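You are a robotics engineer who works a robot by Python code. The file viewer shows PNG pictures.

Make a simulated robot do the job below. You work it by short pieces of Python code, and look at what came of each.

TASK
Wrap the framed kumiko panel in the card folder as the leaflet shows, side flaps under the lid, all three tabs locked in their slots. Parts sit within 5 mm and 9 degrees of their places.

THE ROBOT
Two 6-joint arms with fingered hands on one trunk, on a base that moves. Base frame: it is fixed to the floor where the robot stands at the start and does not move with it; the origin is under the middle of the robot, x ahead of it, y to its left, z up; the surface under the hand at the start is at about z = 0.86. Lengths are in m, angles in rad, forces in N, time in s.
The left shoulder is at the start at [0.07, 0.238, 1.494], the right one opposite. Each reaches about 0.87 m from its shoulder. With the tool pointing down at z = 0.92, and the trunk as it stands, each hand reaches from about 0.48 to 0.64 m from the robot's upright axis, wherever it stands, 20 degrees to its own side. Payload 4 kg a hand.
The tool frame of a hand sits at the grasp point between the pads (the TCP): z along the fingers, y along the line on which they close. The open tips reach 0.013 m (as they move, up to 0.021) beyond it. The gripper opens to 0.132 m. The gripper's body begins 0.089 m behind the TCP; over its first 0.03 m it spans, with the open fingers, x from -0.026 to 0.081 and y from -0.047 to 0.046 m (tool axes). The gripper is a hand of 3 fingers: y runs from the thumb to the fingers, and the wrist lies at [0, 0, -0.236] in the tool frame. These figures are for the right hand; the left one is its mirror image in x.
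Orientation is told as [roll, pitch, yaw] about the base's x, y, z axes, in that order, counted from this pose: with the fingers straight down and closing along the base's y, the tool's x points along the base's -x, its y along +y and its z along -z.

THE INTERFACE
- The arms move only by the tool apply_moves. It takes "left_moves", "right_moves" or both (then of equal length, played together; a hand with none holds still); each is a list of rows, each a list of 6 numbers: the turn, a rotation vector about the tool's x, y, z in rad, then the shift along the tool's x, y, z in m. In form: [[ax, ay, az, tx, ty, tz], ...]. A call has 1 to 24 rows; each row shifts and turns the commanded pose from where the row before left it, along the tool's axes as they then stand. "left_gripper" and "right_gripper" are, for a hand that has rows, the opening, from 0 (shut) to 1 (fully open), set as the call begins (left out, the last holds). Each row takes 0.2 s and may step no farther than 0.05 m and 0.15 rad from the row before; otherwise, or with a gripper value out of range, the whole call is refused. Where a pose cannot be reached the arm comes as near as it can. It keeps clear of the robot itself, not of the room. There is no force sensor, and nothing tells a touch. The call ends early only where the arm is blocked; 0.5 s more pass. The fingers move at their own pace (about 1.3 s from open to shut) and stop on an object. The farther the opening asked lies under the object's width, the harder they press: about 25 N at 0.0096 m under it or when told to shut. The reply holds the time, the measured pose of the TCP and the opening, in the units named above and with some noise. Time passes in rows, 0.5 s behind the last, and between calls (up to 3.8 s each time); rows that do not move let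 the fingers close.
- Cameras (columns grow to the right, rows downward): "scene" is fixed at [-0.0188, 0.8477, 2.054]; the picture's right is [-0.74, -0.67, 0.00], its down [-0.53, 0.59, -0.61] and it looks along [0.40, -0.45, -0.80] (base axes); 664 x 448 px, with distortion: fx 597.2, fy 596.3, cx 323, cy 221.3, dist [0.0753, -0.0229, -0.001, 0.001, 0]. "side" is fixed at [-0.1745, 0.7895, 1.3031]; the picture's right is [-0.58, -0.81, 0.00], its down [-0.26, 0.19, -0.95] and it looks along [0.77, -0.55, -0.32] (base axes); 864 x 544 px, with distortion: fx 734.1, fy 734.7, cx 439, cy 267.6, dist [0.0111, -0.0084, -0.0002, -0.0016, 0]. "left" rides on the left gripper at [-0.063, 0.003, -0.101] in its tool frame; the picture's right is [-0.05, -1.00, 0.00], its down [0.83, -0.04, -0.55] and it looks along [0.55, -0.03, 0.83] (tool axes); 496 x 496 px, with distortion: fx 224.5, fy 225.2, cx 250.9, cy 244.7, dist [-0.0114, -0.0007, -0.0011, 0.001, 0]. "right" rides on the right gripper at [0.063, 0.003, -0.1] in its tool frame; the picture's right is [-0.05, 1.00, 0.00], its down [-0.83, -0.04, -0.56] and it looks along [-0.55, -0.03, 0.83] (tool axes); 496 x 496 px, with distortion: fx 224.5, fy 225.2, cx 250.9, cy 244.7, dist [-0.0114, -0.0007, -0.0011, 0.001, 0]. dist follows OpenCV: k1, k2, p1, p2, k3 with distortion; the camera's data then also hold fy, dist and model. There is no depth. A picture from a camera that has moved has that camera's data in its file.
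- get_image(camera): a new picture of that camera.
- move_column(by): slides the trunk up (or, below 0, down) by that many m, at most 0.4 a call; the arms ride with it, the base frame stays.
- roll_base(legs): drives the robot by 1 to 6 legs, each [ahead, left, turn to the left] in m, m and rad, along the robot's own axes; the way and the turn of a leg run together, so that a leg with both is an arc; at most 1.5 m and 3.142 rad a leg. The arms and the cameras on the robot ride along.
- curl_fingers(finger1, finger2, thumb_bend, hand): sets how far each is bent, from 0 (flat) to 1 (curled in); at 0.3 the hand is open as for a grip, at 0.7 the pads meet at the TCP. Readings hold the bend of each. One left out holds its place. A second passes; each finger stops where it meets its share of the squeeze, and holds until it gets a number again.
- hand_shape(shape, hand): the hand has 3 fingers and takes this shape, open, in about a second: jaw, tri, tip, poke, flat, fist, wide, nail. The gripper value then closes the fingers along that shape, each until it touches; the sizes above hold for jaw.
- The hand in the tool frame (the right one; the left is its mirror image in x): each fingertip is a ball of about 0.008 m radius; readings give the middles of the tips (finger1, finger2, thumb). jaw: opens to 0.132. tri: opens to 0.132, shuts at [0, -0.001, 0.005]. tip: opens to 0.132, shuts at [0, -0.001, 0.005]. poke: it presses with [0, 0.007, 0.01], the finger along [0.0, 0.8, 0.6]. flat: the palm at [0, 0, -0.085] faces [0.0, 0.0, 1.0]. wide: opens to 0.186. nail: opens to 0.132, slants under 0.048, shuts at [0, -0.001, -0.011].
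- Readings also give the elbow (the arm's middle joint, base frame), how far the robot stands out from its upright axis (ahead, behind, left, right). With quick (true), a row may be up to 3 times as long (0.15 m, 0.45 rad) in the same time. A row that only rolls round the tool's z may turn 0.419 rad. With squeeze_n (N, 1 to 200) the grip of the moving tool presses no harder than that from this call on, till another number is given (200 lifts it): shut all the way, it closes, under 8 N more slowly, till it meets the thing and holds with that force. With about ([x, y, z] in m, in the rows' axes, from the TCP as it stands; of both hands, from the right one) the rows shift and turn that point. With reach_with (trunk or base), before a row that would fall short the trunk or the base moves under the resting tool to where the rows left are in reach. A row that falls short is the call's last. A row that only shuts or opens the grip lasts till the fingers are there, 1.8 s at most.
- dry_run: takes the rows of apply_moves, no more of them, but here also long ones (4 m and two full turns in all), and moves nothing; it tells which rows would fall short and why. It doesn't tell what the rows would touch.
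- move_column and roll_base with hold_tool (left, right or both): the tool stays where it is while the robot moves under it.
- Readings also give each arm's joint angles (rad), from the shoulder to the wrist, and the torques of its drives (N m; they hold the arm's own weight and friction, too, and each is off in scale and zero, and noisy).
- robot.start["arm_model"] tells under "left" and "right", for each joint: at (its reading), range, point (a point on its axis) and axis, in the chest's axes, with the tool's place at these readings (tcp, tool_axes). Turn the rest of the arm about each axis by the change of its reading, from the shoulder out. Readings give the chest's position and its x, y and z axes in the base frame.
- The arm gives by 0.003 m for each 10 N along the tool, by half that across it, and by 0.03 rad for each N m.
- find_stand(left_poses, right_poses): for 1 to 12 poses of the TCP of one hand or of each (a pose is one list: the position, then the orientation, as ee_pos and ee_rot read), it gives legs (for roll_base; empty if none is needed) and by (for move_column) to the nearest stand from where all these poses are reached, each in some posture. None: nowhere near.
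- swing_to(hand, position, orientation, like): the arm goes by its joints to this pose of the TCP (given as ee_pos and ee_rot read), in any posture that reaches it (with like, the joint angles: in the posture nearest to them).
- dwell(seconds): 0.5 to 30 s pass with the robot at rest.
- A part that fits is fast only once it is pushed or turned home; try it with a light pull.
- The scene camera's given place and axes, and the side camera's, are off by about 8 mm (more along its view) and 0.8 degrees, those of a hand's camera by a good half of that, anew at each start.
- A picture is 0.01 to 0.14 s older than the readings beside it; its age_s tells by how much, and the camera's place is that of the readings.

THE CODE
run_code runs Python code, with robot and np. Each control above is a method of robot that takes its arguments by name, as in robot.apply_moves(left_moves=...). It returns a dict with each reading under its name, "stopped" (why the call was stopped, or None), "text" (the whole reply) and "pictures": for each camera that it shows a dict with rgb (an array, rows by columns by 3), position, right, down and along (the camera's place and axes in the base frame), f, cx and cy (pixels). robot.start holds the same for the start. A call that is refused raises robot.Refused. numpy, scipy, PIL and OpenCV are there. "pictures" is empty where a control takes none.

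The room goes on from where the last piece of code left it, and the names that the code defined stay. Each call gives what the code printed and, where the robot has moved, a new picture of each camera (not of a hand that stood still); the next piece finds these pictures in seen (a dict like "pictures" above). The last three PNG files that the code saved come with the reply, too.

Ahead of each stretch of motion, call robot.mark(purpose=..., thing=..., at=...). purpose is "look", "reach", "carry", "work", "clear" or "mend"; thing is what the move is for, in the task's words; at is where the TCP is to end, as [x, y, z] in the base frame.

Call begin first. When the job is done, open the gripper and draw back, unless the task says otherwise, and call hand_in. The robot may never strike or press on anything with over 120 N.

Request:
begin()

```text
The code runs in /workdir/runs/start0.
time: 0.0
left_ee_pos: [0.3403, 0.6604, 1.0555]
left_ee_rot: [-0.001, 0.001, 0.0]
left_width: 0.1321
left_shape: jaw
left_bend: [0.3, 0.3, 0.3]
left_fingertips: [[-0.012, 0.0742, 0.005], [0.0121, 0.0744, 0.0051], [0.0004, -0.0749, 0.004]]
left_joint angles: [-0.468, 1.433, 0.0, 1.328, 1.557, -1.084, 1.3]
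left_joint torques: [7.17, 14.62, -1.06, -1.36, -0.06, -0.17, -0.14]
left_elbow: [0.0774, 0.5561, 1.4421]
right_ee_pos: [0.6214, -0.1285, 1.1328]
right_ee_rot: [0.0, 0.001, -0.004]
right_width: 0.1318
right_shape: jaw
right_bend: [0.3, 0.3, 0.3]
right_fingertips: [[0.012, 0.0739, 0.0047], [-0.0124, 0.0736, 0.0053], [-0.0004, -0.0748, 0.0042]]
right_joint angles: [0.789, -0.222, 0.0, 1.108, -0.164, -1.902, -1.464]
right_joint torques: [13.43, -3.08, -0.57, 6.05, 0.27, -0.16, -0.21]
right_elbow: [0.3148, -0.1659, 1.2933]
trunk travel left (down, up): [-0.94, 0.0]
robot x, y, heading: [-0.0039, -0.0029, -0.004]
stands out: [0.662, 0.235, 0.744, 0.301]
chest position: [0.0035, 0.0022, 1.4947]
chest axes: [[1.0, 0.0, -0.0024], [0.0, 1.0, -0.0017], [0.0024, 0.0017, 1.0]]
at 0 s; pictures: scene, right, left, side
```

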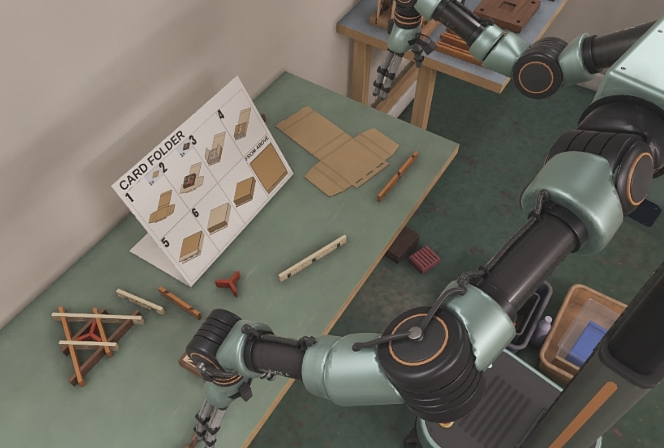

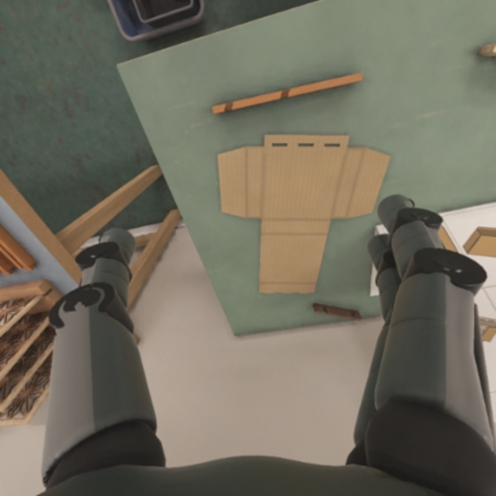

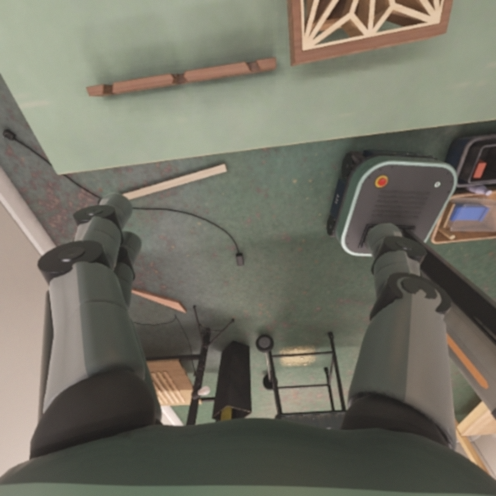

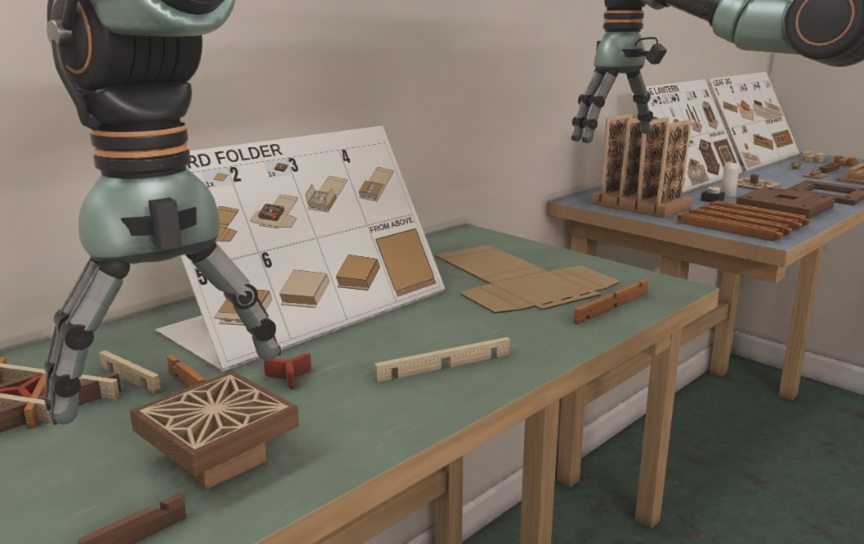

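```python
import cv2, numpy as np
from PIL import Image
print(robot.start.keys())
P=robot.start['pictures']
for k,v in P.items():
    print(k,{a:(b if a!='rgb' else b.shape) for a,b in v.items()})
def crop(img,box,s,name):
    x0,y0,x1,y1=box
    c=cv2.resize(np.ascontiguousarray(img[y0:y1,x0:x1]),None,fx=s,fy=s,interpolation=cv2.INTER_CUBIC)
    Image.fromarray(c).save(name)
crop(P['side']['rgb'],(170,110,460,380),4,'a.png')
crop(P['scene']['rgb'],(100,65,310,295),5,'b.png')
crop(P['right']['rgb'],(190,60,410,330),4,'c.png')
print(robot.start['arm_model'])
```

```text
dict_keys(['stopped', 'text', 'time', 'left_ee_pos', 'left_ee_rot', 'left_width', 'left_shape', 'left_bend', 'left_fingertips', 'left_joint angles', 'left_joint torques', 'left_elbow', 'right_ee_pos', 'right_ee_rot', 'right_width', 'right_shape', 'right_bend', 'right_fingertips', 'right_joint angles', 'right_joint torques', 'right_elbow', 'trunk travel left (down, up)', 'robot x, y, heading', 'stands out', 'chest position', 'chest axes', 'pictures', 'arm_model'])
scene {'position': array([-0.0188,  0.8477,  2.054 ]), 'right': array([-0.745, -0.667,  0.   ]), 'down': array([-0.5309,  0.593 , -0.6053]), 'along': array([ 0.4038, -0.451 , -0.796 ]), 'f': 597.2, 'cx': 323.0, 'cy': 221.3, 'fy': 596.3, 'dist': array([ 0.0753, -0.0229, -0.001 ,  0.001 ,  0.    ]), 'model': 'radial', 'age_s': 0.115, 'rgb': (448, 664, 3)}
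right {'position': array([ 0.5605, -0.1258,  1.2323]), 'right': array([5.410e-02, 9.986e-01, 5.000e-04]), 'down': array([ 0.8311, -0.0453,  0.5542]), 'along': array([ 0.5534, -0.0296, -0.8324]), 'f': 224.5, 'cx': 250.9, 'cy': 244.7, 'fy': 225.2, 'dist': array([-0.0114, -0.0007, -0.0011,  0.001 ,  0.    ]), 'model': 'radial', 'age_s': 0.052, 'rgb': (496, 496, 3)}
left {'position': array([0.4042, 0.6646, 1.1556]), 'right': array([ 5.030e-02, -9.987e-01,  7.000e-04]), 'down': array([-0.8296, -0.0414,  0.5569]), 'along': array([-0.5561, -0.0286, -0.8306]), 'f': 224.5, 'cx': 250.9, 'cy': 244.7, 'fy': 225.2, 'dist': array([-0.0114, -0.0007, -0.0011,  0.001 ,  0.    ]), 'model': 'radial', 'age_s': 0.027, 'rgb': (496, 496, 3)}
side {'position': array([-0.1745,  0.7895,  1.3031]), 'right': array([-0.5839, -0.8118,  0.    ]), 'down': array([-0.2612,  0.1879, -0.9468]), 'along': array([ 0.7687, -0.5528, -0.3217]), 'f': 734.1, 'cx': 439.0, 'cy': 267.6, 'fy': 734.7, 'dist': array([ 0.0111, -0.0084, -0.0002, -0.0016,  0.    ]), 'model': 'radial', 'age_s': 0.118, 'rgb': (544, 864, 3)}
{'left': {'at': [-0.46688, 1.43257, 0.0, 1.32889, 1.55718, -1.0842, 1.29957], 'range': [[-1.15192, 2.96706], [-0.40143, 2.56563], [0.0, 0.0], [0.03491, 2.51327], [-2.86234, 2.86234], [-2.00713, 2.00713], [-3.00197, 3.00197]], 'point': [[0.0664, 0.1653, 0.0009], [0.0664, 0.2351, 0.001], [0.0604, 0.3303, -0.0107], [0.0733, 0.5526, -0.0513], [0.1513, 0.6054, -0.0985], [0.3343, 0.6565, -0.198], [0.3345, 0.6566, -0.253]], 'axis': [[0.0, -1.0, -0.0017], [0.894, 0.0008, -0.448], [0.0, 0.0, 0.0], [-0.4437, -0.1362, -0.8858], [-0.8532, -0.238, 0.464], [0.268, -0.9634, -0.0014], [-0.0035, -0.0025, 1.0]], 'slides': [False, False, False, False, False, False, False], 'tcp': [0.3351, 0.6571, -0.4343], 'tool_axes': [[-1.0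, 0.0, -0.0035], [0.0, 1.0, 0.0025], [0.0035, 0.0025, -1.0]]}, 'right': {'at': [0.78837, -0.22183, 0.0, 1.10759, -0.16336, -1.90293, -1.46451], 'range': [[-1.15192, 2.96706], [-0.40143, 2.56563], [0.0, 0.0], [0.03491, 2.51327], [-2.86234, 2.86234], [-2.00713, 2.00713], [-3.00197, 3.00197]], 'point': [[0.0664, -0.1705, 0.0003], [0.0664, -0.2403, 0.0002], [0.133, -0.219, -0.0658], [0.3097, -0.1694, -0.1983], [0.4137, -0.1536, -0.1929], [0.6151, -0.1327, -0.1222], [0.6153, -0.1325, -0.1772]], 'axis': [[0.0, -1.0, -0.0017], [-0.7033, 0.0012, -0.7109], [0.0, 0.0, 0.0], [0.1564, -0.9752, -0.1564], [0.9391, 0.0977, 0.3296], [0.1045, -0.9945, -0.0029], [0.0034, 0.0033, -1.0]], 'slides': [False, False, False, False, False, False, False], 'tcp': [0.6159, -0.1319, -0.3586], 'tool_axes': [[-1.0, 0.0016, -0.0034], [0.0016, 1.0, 0.0033], [0.0034, 0.0033, -1.0]]}}
at 0 s; pictures: a.png, b.png, c.png
```

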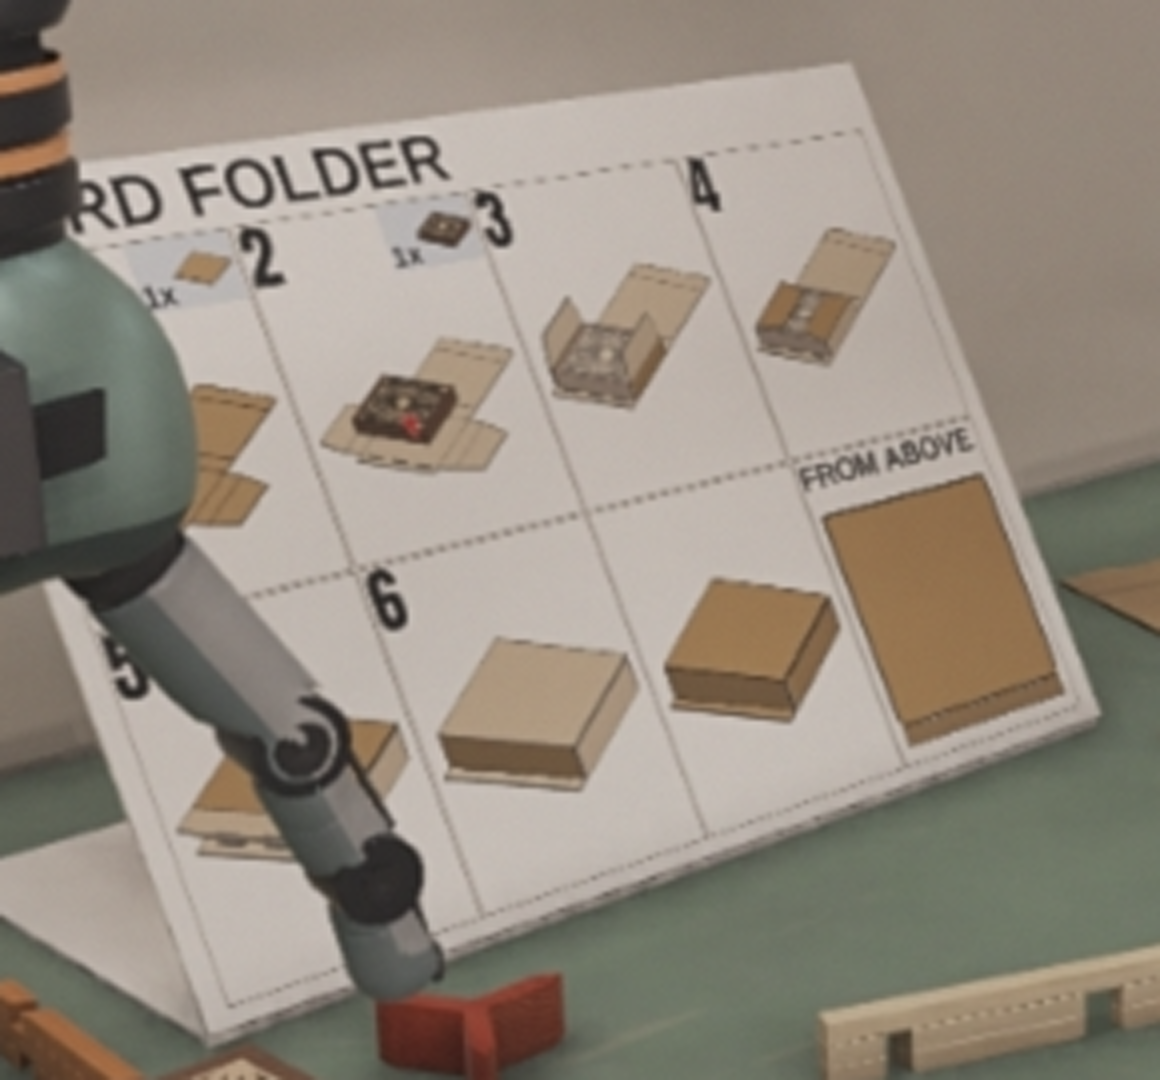

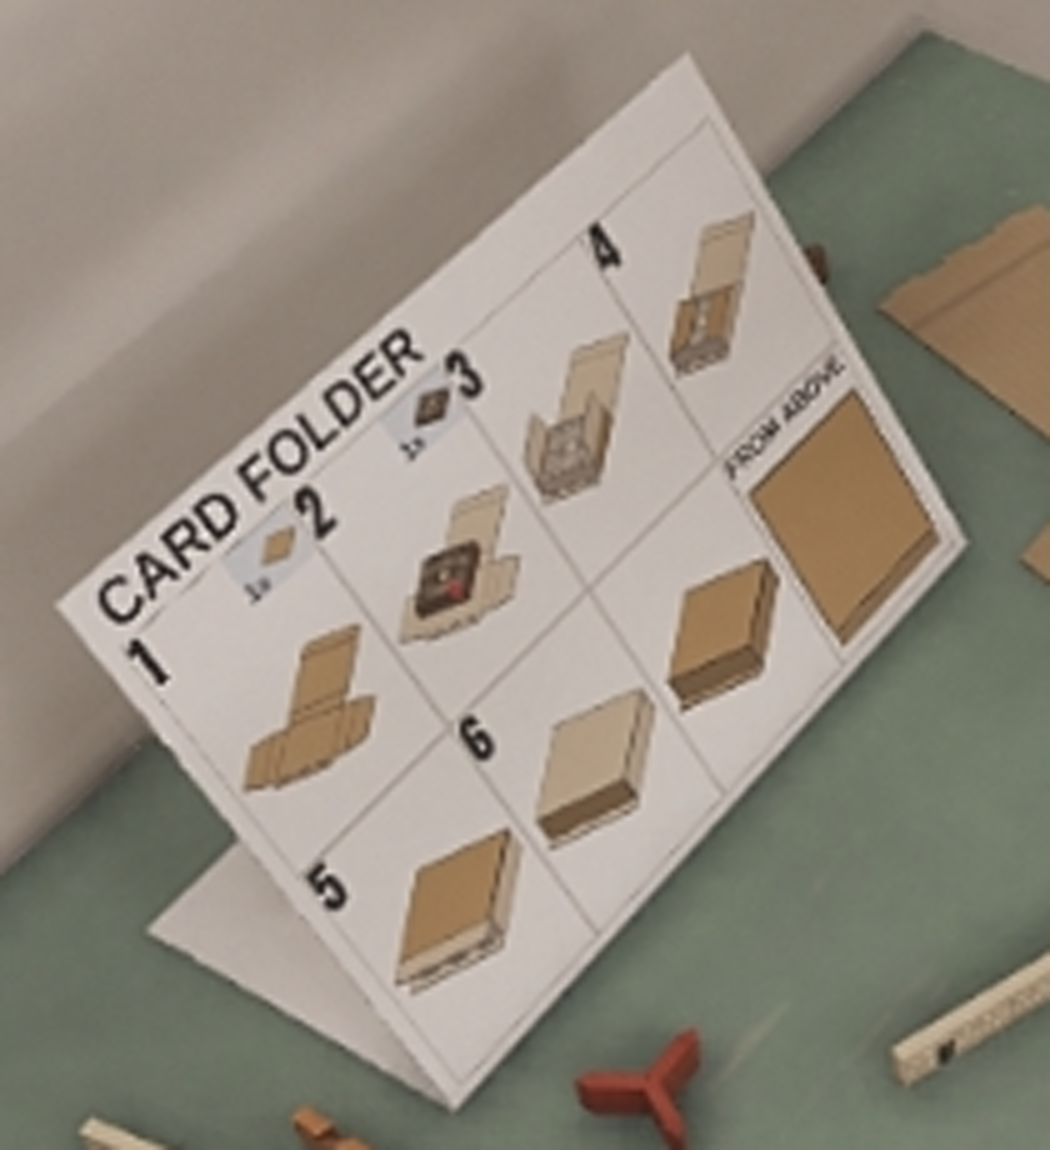

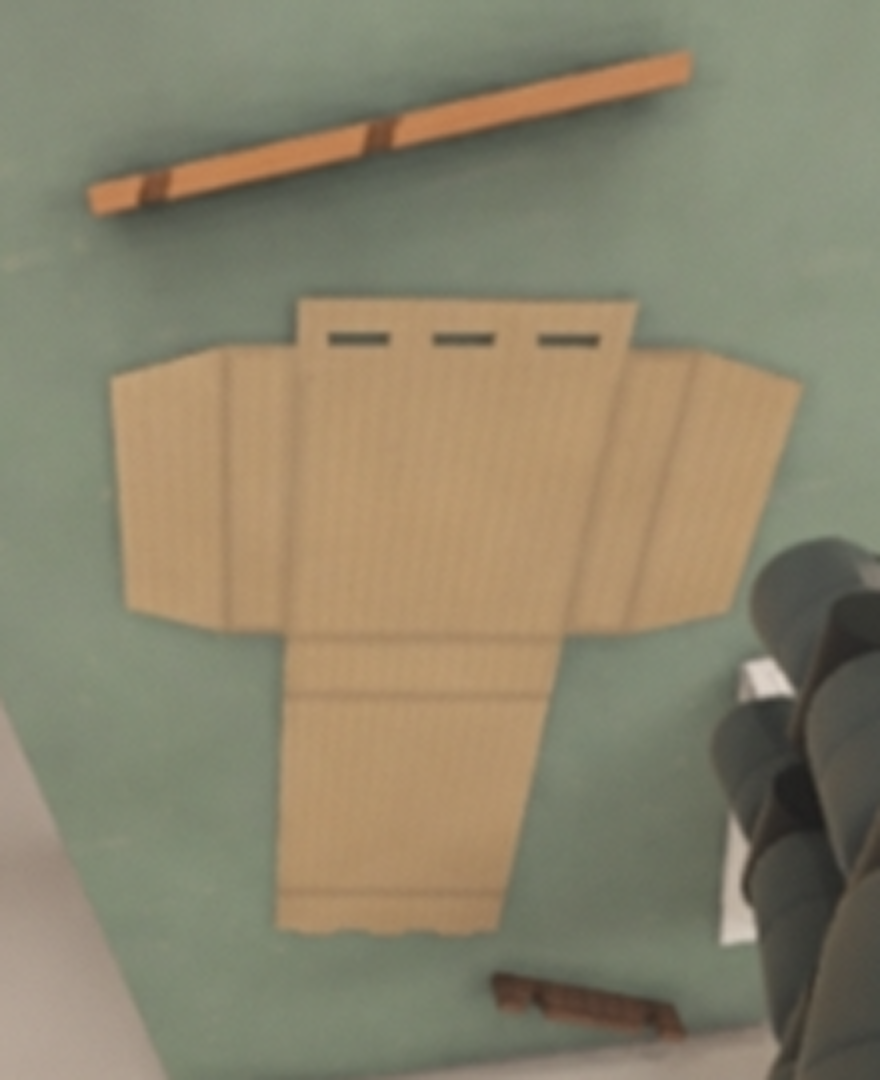

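```python
from scipy.spatial.transform import Rotation as Rot
from scipy.optimize import least_squares
np.set_printoptions(precision=4,suppress=True,linewidth=160)
def Kd(c):
    return np.array([[c['f'],0,c['cx']],[0,c['fy'],c['cy']],[0,0,1.]]),np.array(c['dist'],float)
def RC(c):
    R=np.array([c['right'],c['down'],c['along']],float)
    u,s,vt=np.linalg.svd(R);return u@vt
def proj(c,X):
    X=np.asarray(X,float);sh=X.shape
    Y=(X.reshape(-1,3)-c['position'])@RC(c).T
    x=Y[:,0]/Y[:,2];y=Y[:,1]/Y[:,2]
    k1,k2,p1,p2,k3=c['dist'];r2=x*x+y*y
    f=1+k1*r2+k2*r2*r2+k3*r2**3
    xd=x*f+2*p1*x*y+p2*(r2+2*x*x);yd=y*f+p1*(r2+2*y*y)+2*p2*x*y
    return np.stack([c['f']*xd+c['cx'],c['fy']*yd+c['cy']],-1).reshape(sh[:-1]+(2,))
def ray(c,uv):
    K,d=Kd(c)
    p=cv2.undistortPoints(np.array(uv,float).reshape(-1,1,2),K,d).reshape(-1,2)
    r=np.c_[p,np.ones(len(p))]@RC(c)
    return r/np.linalg.norm(r,axis=1,keepdims=True)
def onz(c,uv,z):
    r=ray(c,uv);t=(z-c['position'][2])/r[:,2]
    return c['position']+r*t[:,None]
def tri(obs):
    A=np.zeros((3,3));b=np.zeros(3)
    for c,uv in obs:
        r=ray(c,uv)[0];M=np.eye(3)-np.outer(r,r);A+=M;b+=M@c['position']
    X=np.linalg.solve(A,b)
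    return X,[np.round(proj(c,X)-uv,1) for c,uv in obs]
def grab(cam,n=6):
    cs=[robot.get_image(camera=cam)['pictures'][cam] for i in range(n)]
    c=dict(cs[0]);c['rgb']=np.mean([x['rgb'].astype(float) for x in cs],0).round().astype(np.uint8)
    for k in ['position','right','down','along']: c[k]=np.mean([x[k] for x in cs],0)
    return c
def ortho(c,xr,yr,z,res=0.0005):
    # up = +x, left = +y
    xs=np.arange(xr[1],xr[0],-res);ys=np.arange(yr[1],yr[0],-res)
    X,Y=np.meshgrid(xs,ys,indexing='ij')
    uv=proj(c,np.stack([X,Y,np.full_like(X,z)],-1)).astype(np.float32)
    return cv2.remap(c['rgb'],uv[...,0],uv[...,1],cv2.INTER_CUBIC)
C0={k:grab(k,8) for k in ['scene','side','left','right']}
def rect(img,pts,W,H):
    M=cv2.getPerspectiveTransform(np.float32(pts),np.float32([[0,0],[W,0],[W,H],[0,H]]))
    return cv2.warpPerspective(img,M,(W,H),flags=cv2.INTER_CUBIC)
Image.fromarray(rect(C0['scene']['rgb'],[(111,185.5),(237,75),(293.5,173),(190.5,287)],1400,1000)).save('a.png')
crop(C0['side']['rgb'],(235,150,415,330),7,'b.png')
crop(C0['side']['rgb'],(110,340,330,500),6,'c.png')
print(robot.get_image(camera='left')['text'])
```

```text
taken
at 0 s; pictures: a.png, b.png, c.png
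```

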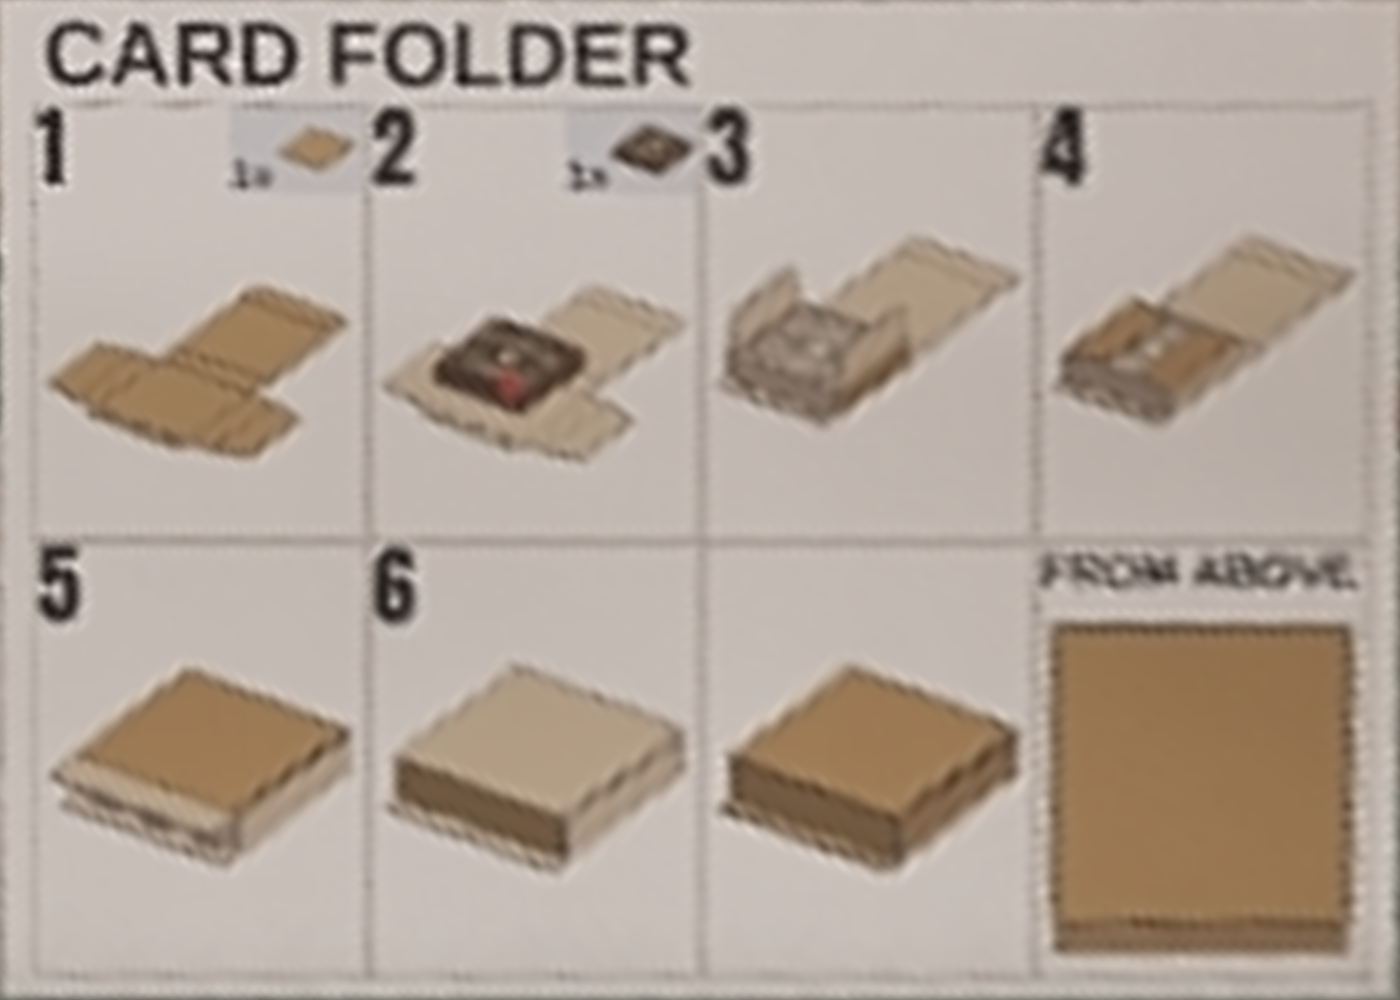

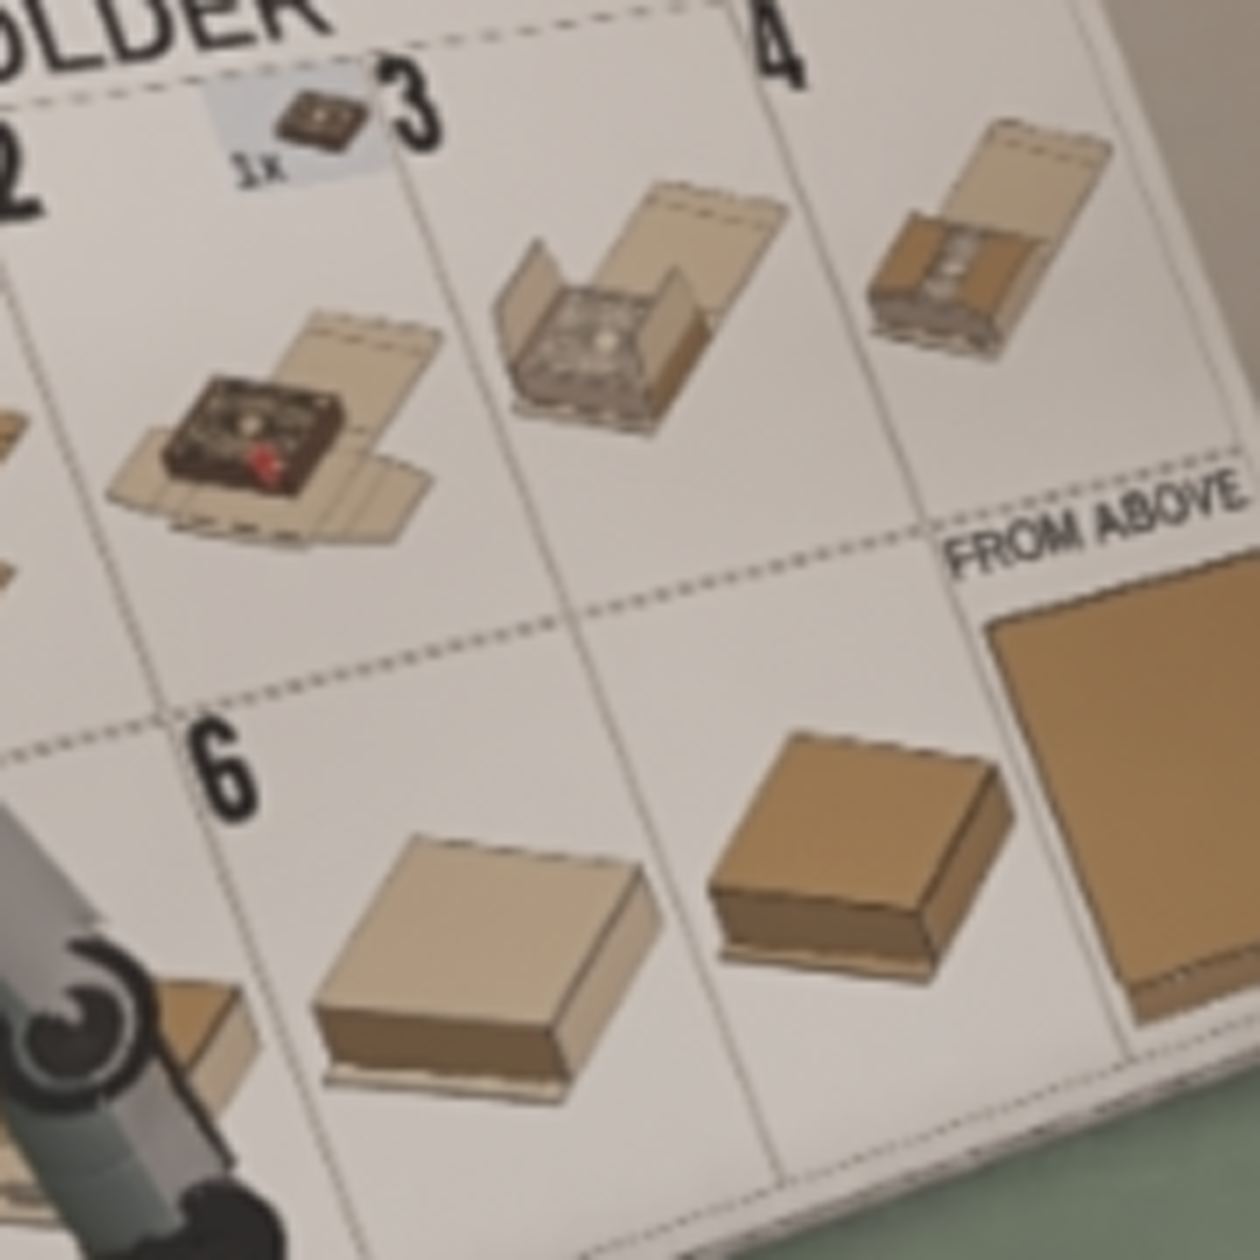

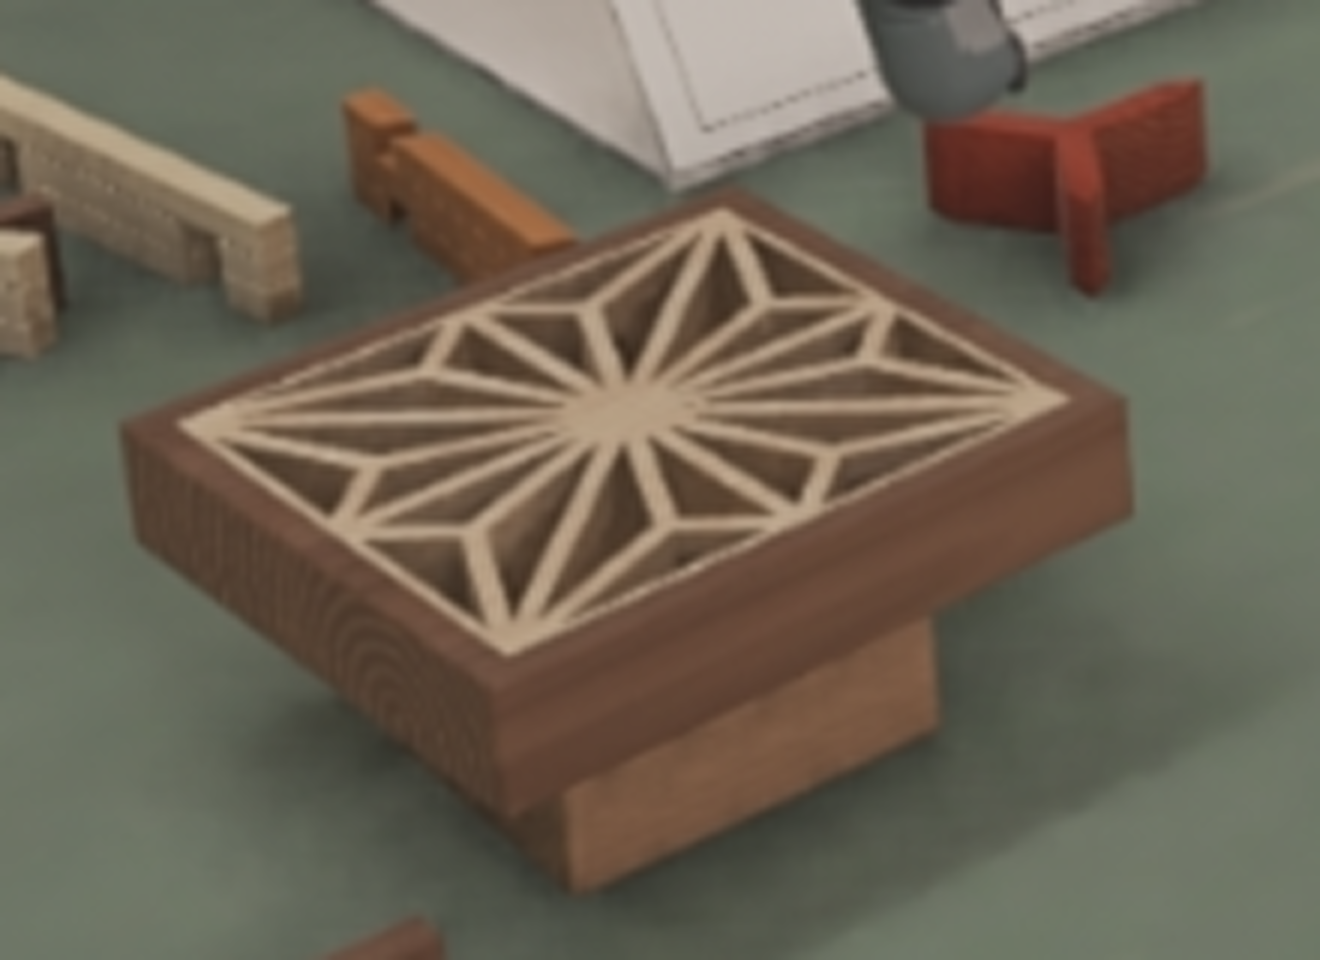

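```python
def grid(im,xr,yr,res,step=0.05):
    im=im.copy()
    for x in np.arange(np.ceil(xr[0]/step)*step,xr[1],step):
        r=int(round((xr[1]-x)/res));cv2.line(im,(0,r),(12,r),(255,255,0),1);cv2.putText(im,'%.2f'%x,(14,r+4),0,0.4,(255,255,0),1)
        for y in np.arange(np.ceil(yr[0]/step)*step,yr[1],step):
            cc=int(round((yr[1]-y)/res));cv2.drawMarker(im,(cc,r),(0,255,255),cv2.MARKER_CROSS,5,1)
    for y in np.arange(np.ceil(yr[0]/step)*step,yr[1],step):
        cc=int(round((yr[1]-y)/res));cv2.putText(im,'%.2f'%y,(cc-14,12),0,0.4,(255,255,0),1)
    return im
xr=(0.35,0.95);yr=(-0.35,0.15)
ims=[grid(ortho(C0[k],xr,yr,0.86,0.0007),xr,yr,0.0007) for k in ['right','scene']]
Image.fromarray(np.hstack(ims)).save('a.png')
xr=(0.2,1.0);yr=(-0.4,0.9)
Image.fromarray(grid(ortho(C0['scene'],xr,yr,0.86,0.001),xr,yr,0.001,0.1)).save('b.png')
crop(C0['side']['rgb'],(425,225,665,335),6,'c.png')
```

```text
at 0 s; pictures: a.png, b.png, c.png
```

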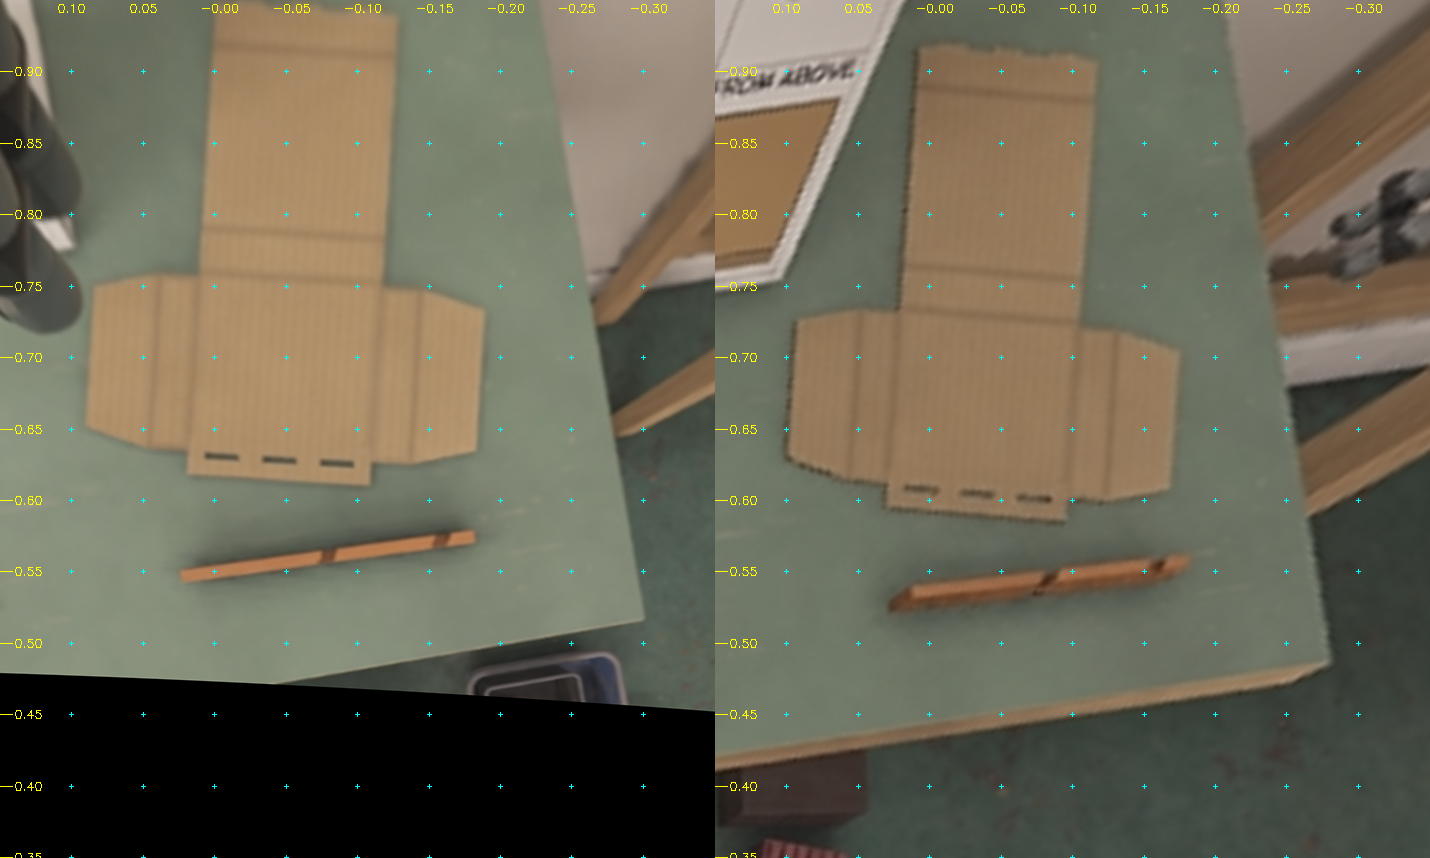

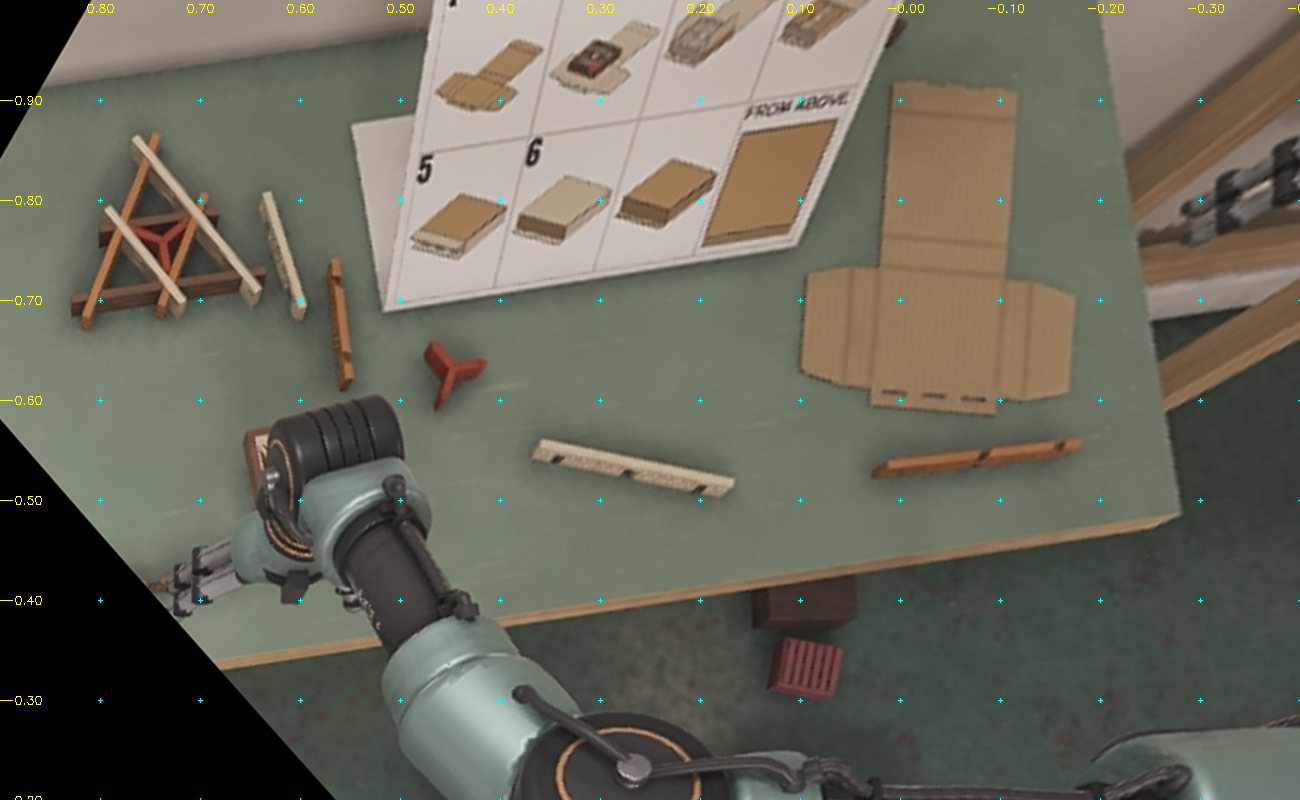

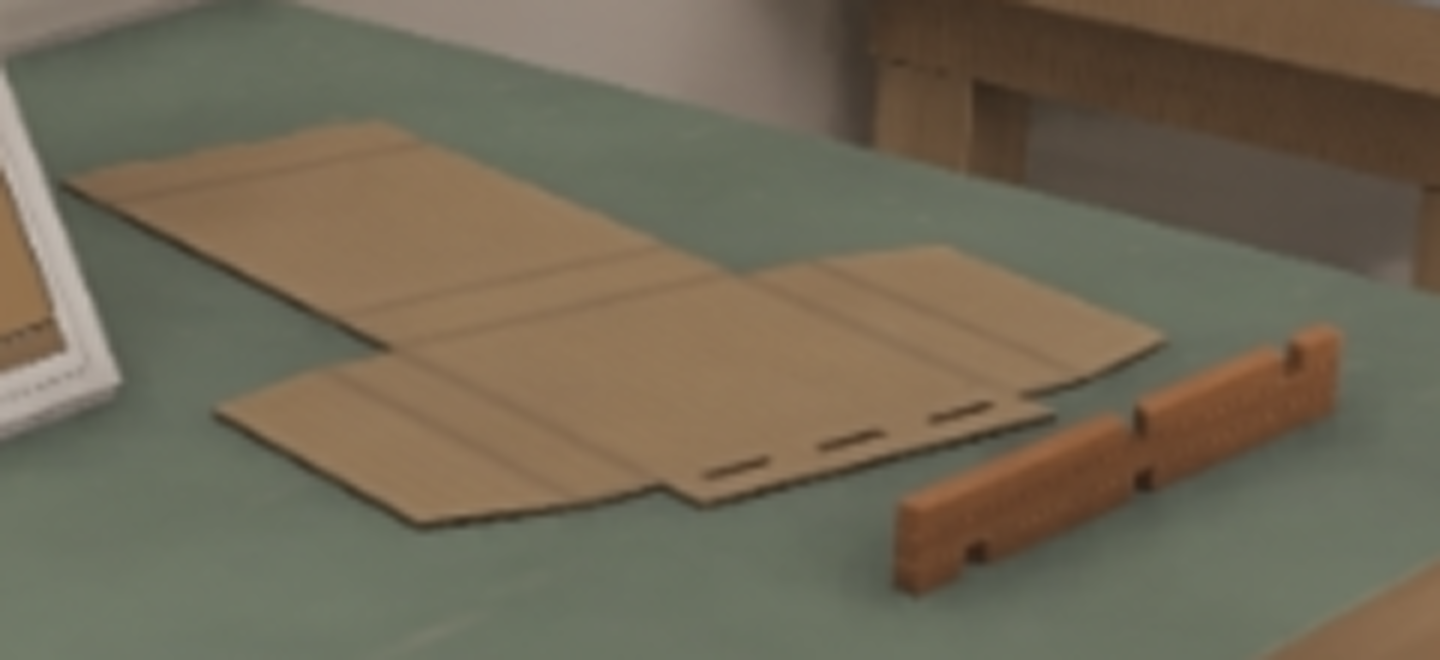

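```python
def zoom(c,box,s,marks=None,step=10):
    x0,y0,x1,y1=box
    img=c['rgb'] if isinstance(c,dict) else c
    M=np.float32([[s,0,-x0*s],[0,s,-y0*s]])
    im=cv2.warpAffine(img,M,(int((x1-x0)*s),int((y1-y0)*s)),flags=cv2.INTER_CUBIC)
    if marks is not None:
        for m in np.array(marks).reshape(-1,2):
            cv2.drawMarker(im,(int(round((m[0]-x0)*s)),int(round((m[1]-y0)*s))),(0,255,255),cv2.MARKER_CROSS,9,1)
    return im
def save(im,n): Image.fromarray(im).save(n)
S=robot.start
def Rtool(rot): return Rot.from_euler('xyz',rot).as_matrix()@np.diag([-1.,1,-1])
def tips(s,h): return np.array(s[h+'_ee_pos'])+np.array(s[h+'_fingertips'])@Rtool(s[h+'_ee_rot']).T
T=np.vstack([tips(S,'left'),tips(S,'right')])
print(T)
for k in C0: print(k,proj(C0[k],T).round(1).tolist())
save(np.hstack([zoom(C0['side'],(30,340,110,440),6,proj(C0['side'],T)),zoom(C0['side'],(230,290,310,390),6,proj(C0['side'],T)),zoom(C0['side'],(560,70,660,170),6,proj(C0['side'],T))]),'a.png')
save(np.hstack([zoom(C0['right'],(70,190,170,330),6,proj(C0['right'],T)),zoom(C0['right'],(350,180,470,320),6,proj(C0['right'],T))]),'b.png')
save(np.hstack([zoom(C0['left'],(50,180,170,320),6,proj(C0['left'],T)),zoom(C0['left'],(340,190,440,330),6,proj(C0['left'],T))]),'c.png')
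```

```text
[[ 0.3523  0.7346  1.0504]
 [ 0.3282  0.7348  1.0503]
 [ 0.3399  0.5855  1.0516]
 [ 0.6097 -0.0546  1.1281]
 [ 0.6341 -0.055   1.1275]
 [ 0.6215 -0.2033  1.1286]]
scene [[201.8, 428.1], [211.4, 438.1], [270.8, 368.5], [380.4, 89.1], [372.3, 84.6], [414.9, 56.3]]
side [[63.4, 398.0], [70.0, 412.4], [270.8, 349.4], [587.2, 138.5], [575.8, 136.9], [644.8, 129.2]]
left [[109.2, 208.5], [121.5, 247.3], [387.1, 242.2], [20653.2, -4159.7], [8923.3, -1874.5], [42616.0, -7502.2]]
right [[-628418191.8, 232607849.6], [832239924762.2, -328256084582.6], [-1822700959.5, 826787074.8], [398.5, 204.3], [383.8, 244.4], [115.7, 238.6]]
Traceback (most recent call last):
  File "code4", line 19, in <module>
    save(np.hstack([zoom(C0['right'],(70,190,170,330),6,proj(C0['right'],T)),zoom(C0['right'],(350,180,470,320),6,proj(C0['right'],T))]),'b.png')
                    ~~~~^^^^^^^^^^^^^^^^^^^^^^^^^^^^^^^^^^^^^^^^^^^^^^^^^^^^
  File "code4", line 9, in zoom
    cv2.drawMarker(im,(int(round((m[0]-x0)*s)),int(round((m[1]-y0)*s))),(0,255,255),cv2.MARKER_CROSS,9,1)
    ~~~~~~~~~~~~~~^^^^^^^^^^^^^^^^^^^^^^^^^^^^^^^^^^^^^^^^^^^^^^^^^^^^^^^^^^^^^^^^^^^^^^^^^^^^^^^^^^^^^^^
cv2.error: OpenCV(4.12.0) :-1: error: (-5:Bad argument) in function 'drawMarker'
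> Overload resolution failed:
>  - Can't parse 'position'. Sequence item with index 0 has a wrong type
>  - Can't parse 'position'. Sequence item with index 0 has a wrong type
at 0 s; pictures: a.png
```

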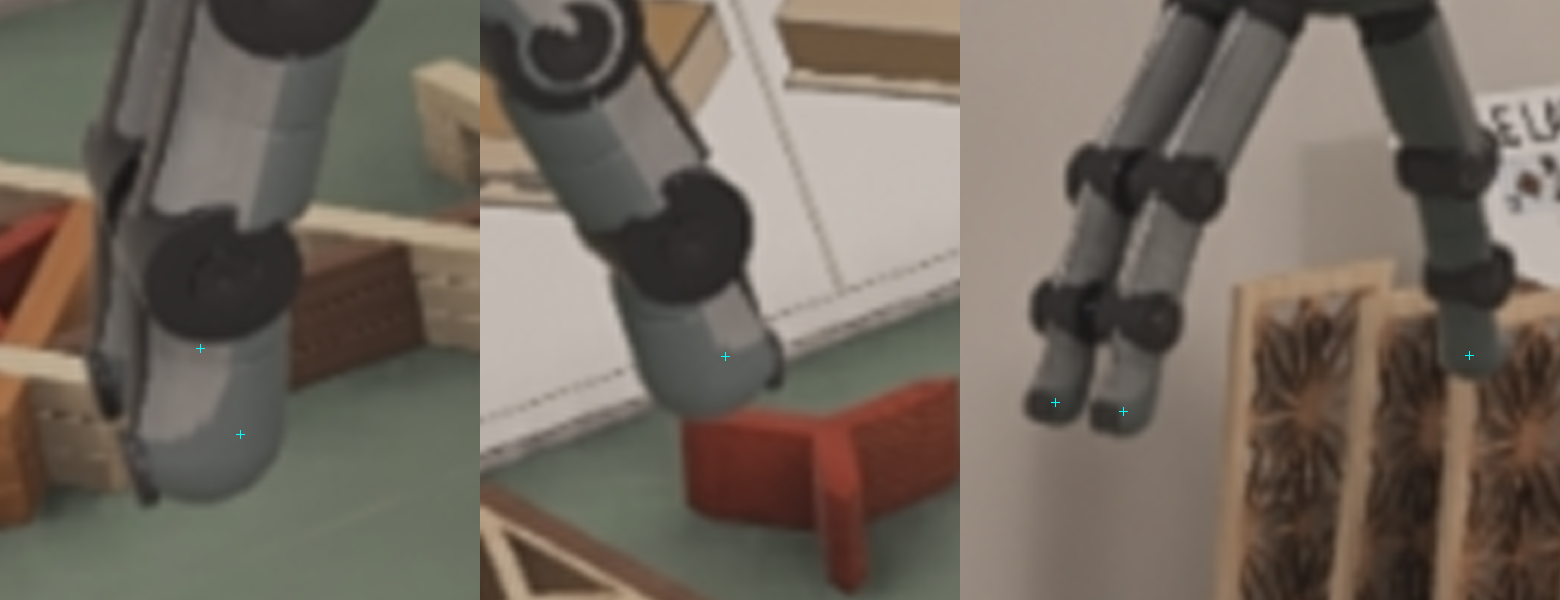

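```python
def zoom(c,box,s,marks=None):
    x0,y0,x1,y1=box
    img=c['rgb'] if isinstance(c,dict) else c
    M=np.float32([[s,0,-x0*s],[0,s,-y0*s]])
    im=cv2.warpAffine(img,M,(int((x1-x0)*s),int((y1-y0)*s)),flags=cv2.INTER_CUBIC)
    if marks is not None:
        for m in np.array(marks).reshape(-1,2):
            if np.abs(m).max()<5000: cv2.drawMarker(im,(int(round((m[0]-x0)*s)),int(round((m[1]-y0)*s))),(0,255,255),cv2.MARKER_CROSS,9,1)
    return im
save(np.hstack([zoom(C0['scene'],(175,380,245,448),10,proj(C0['scene'],T)),zoom(C0['scene'],(360,40,440,108),10,proj(C0['scene'],T))]),'a.png')
save(np.hstack([zoom(C0['right'],(70,190,170,330),6,proj(C0['right'],T)),zoom(C0['right'],(350,180,470,320),6,proj(C0['right'],T))]),'b.png')
save(np.hstack([zoom(C0['left'],(50,180,170,320),6,proj(C0['left'],T)),zoom(C0['left'],(340,190,440,330),6,proj(C0['left'],T))]),'c.png')
```

```text
at 0 s; pictures: a.png, b.png, c.png
```

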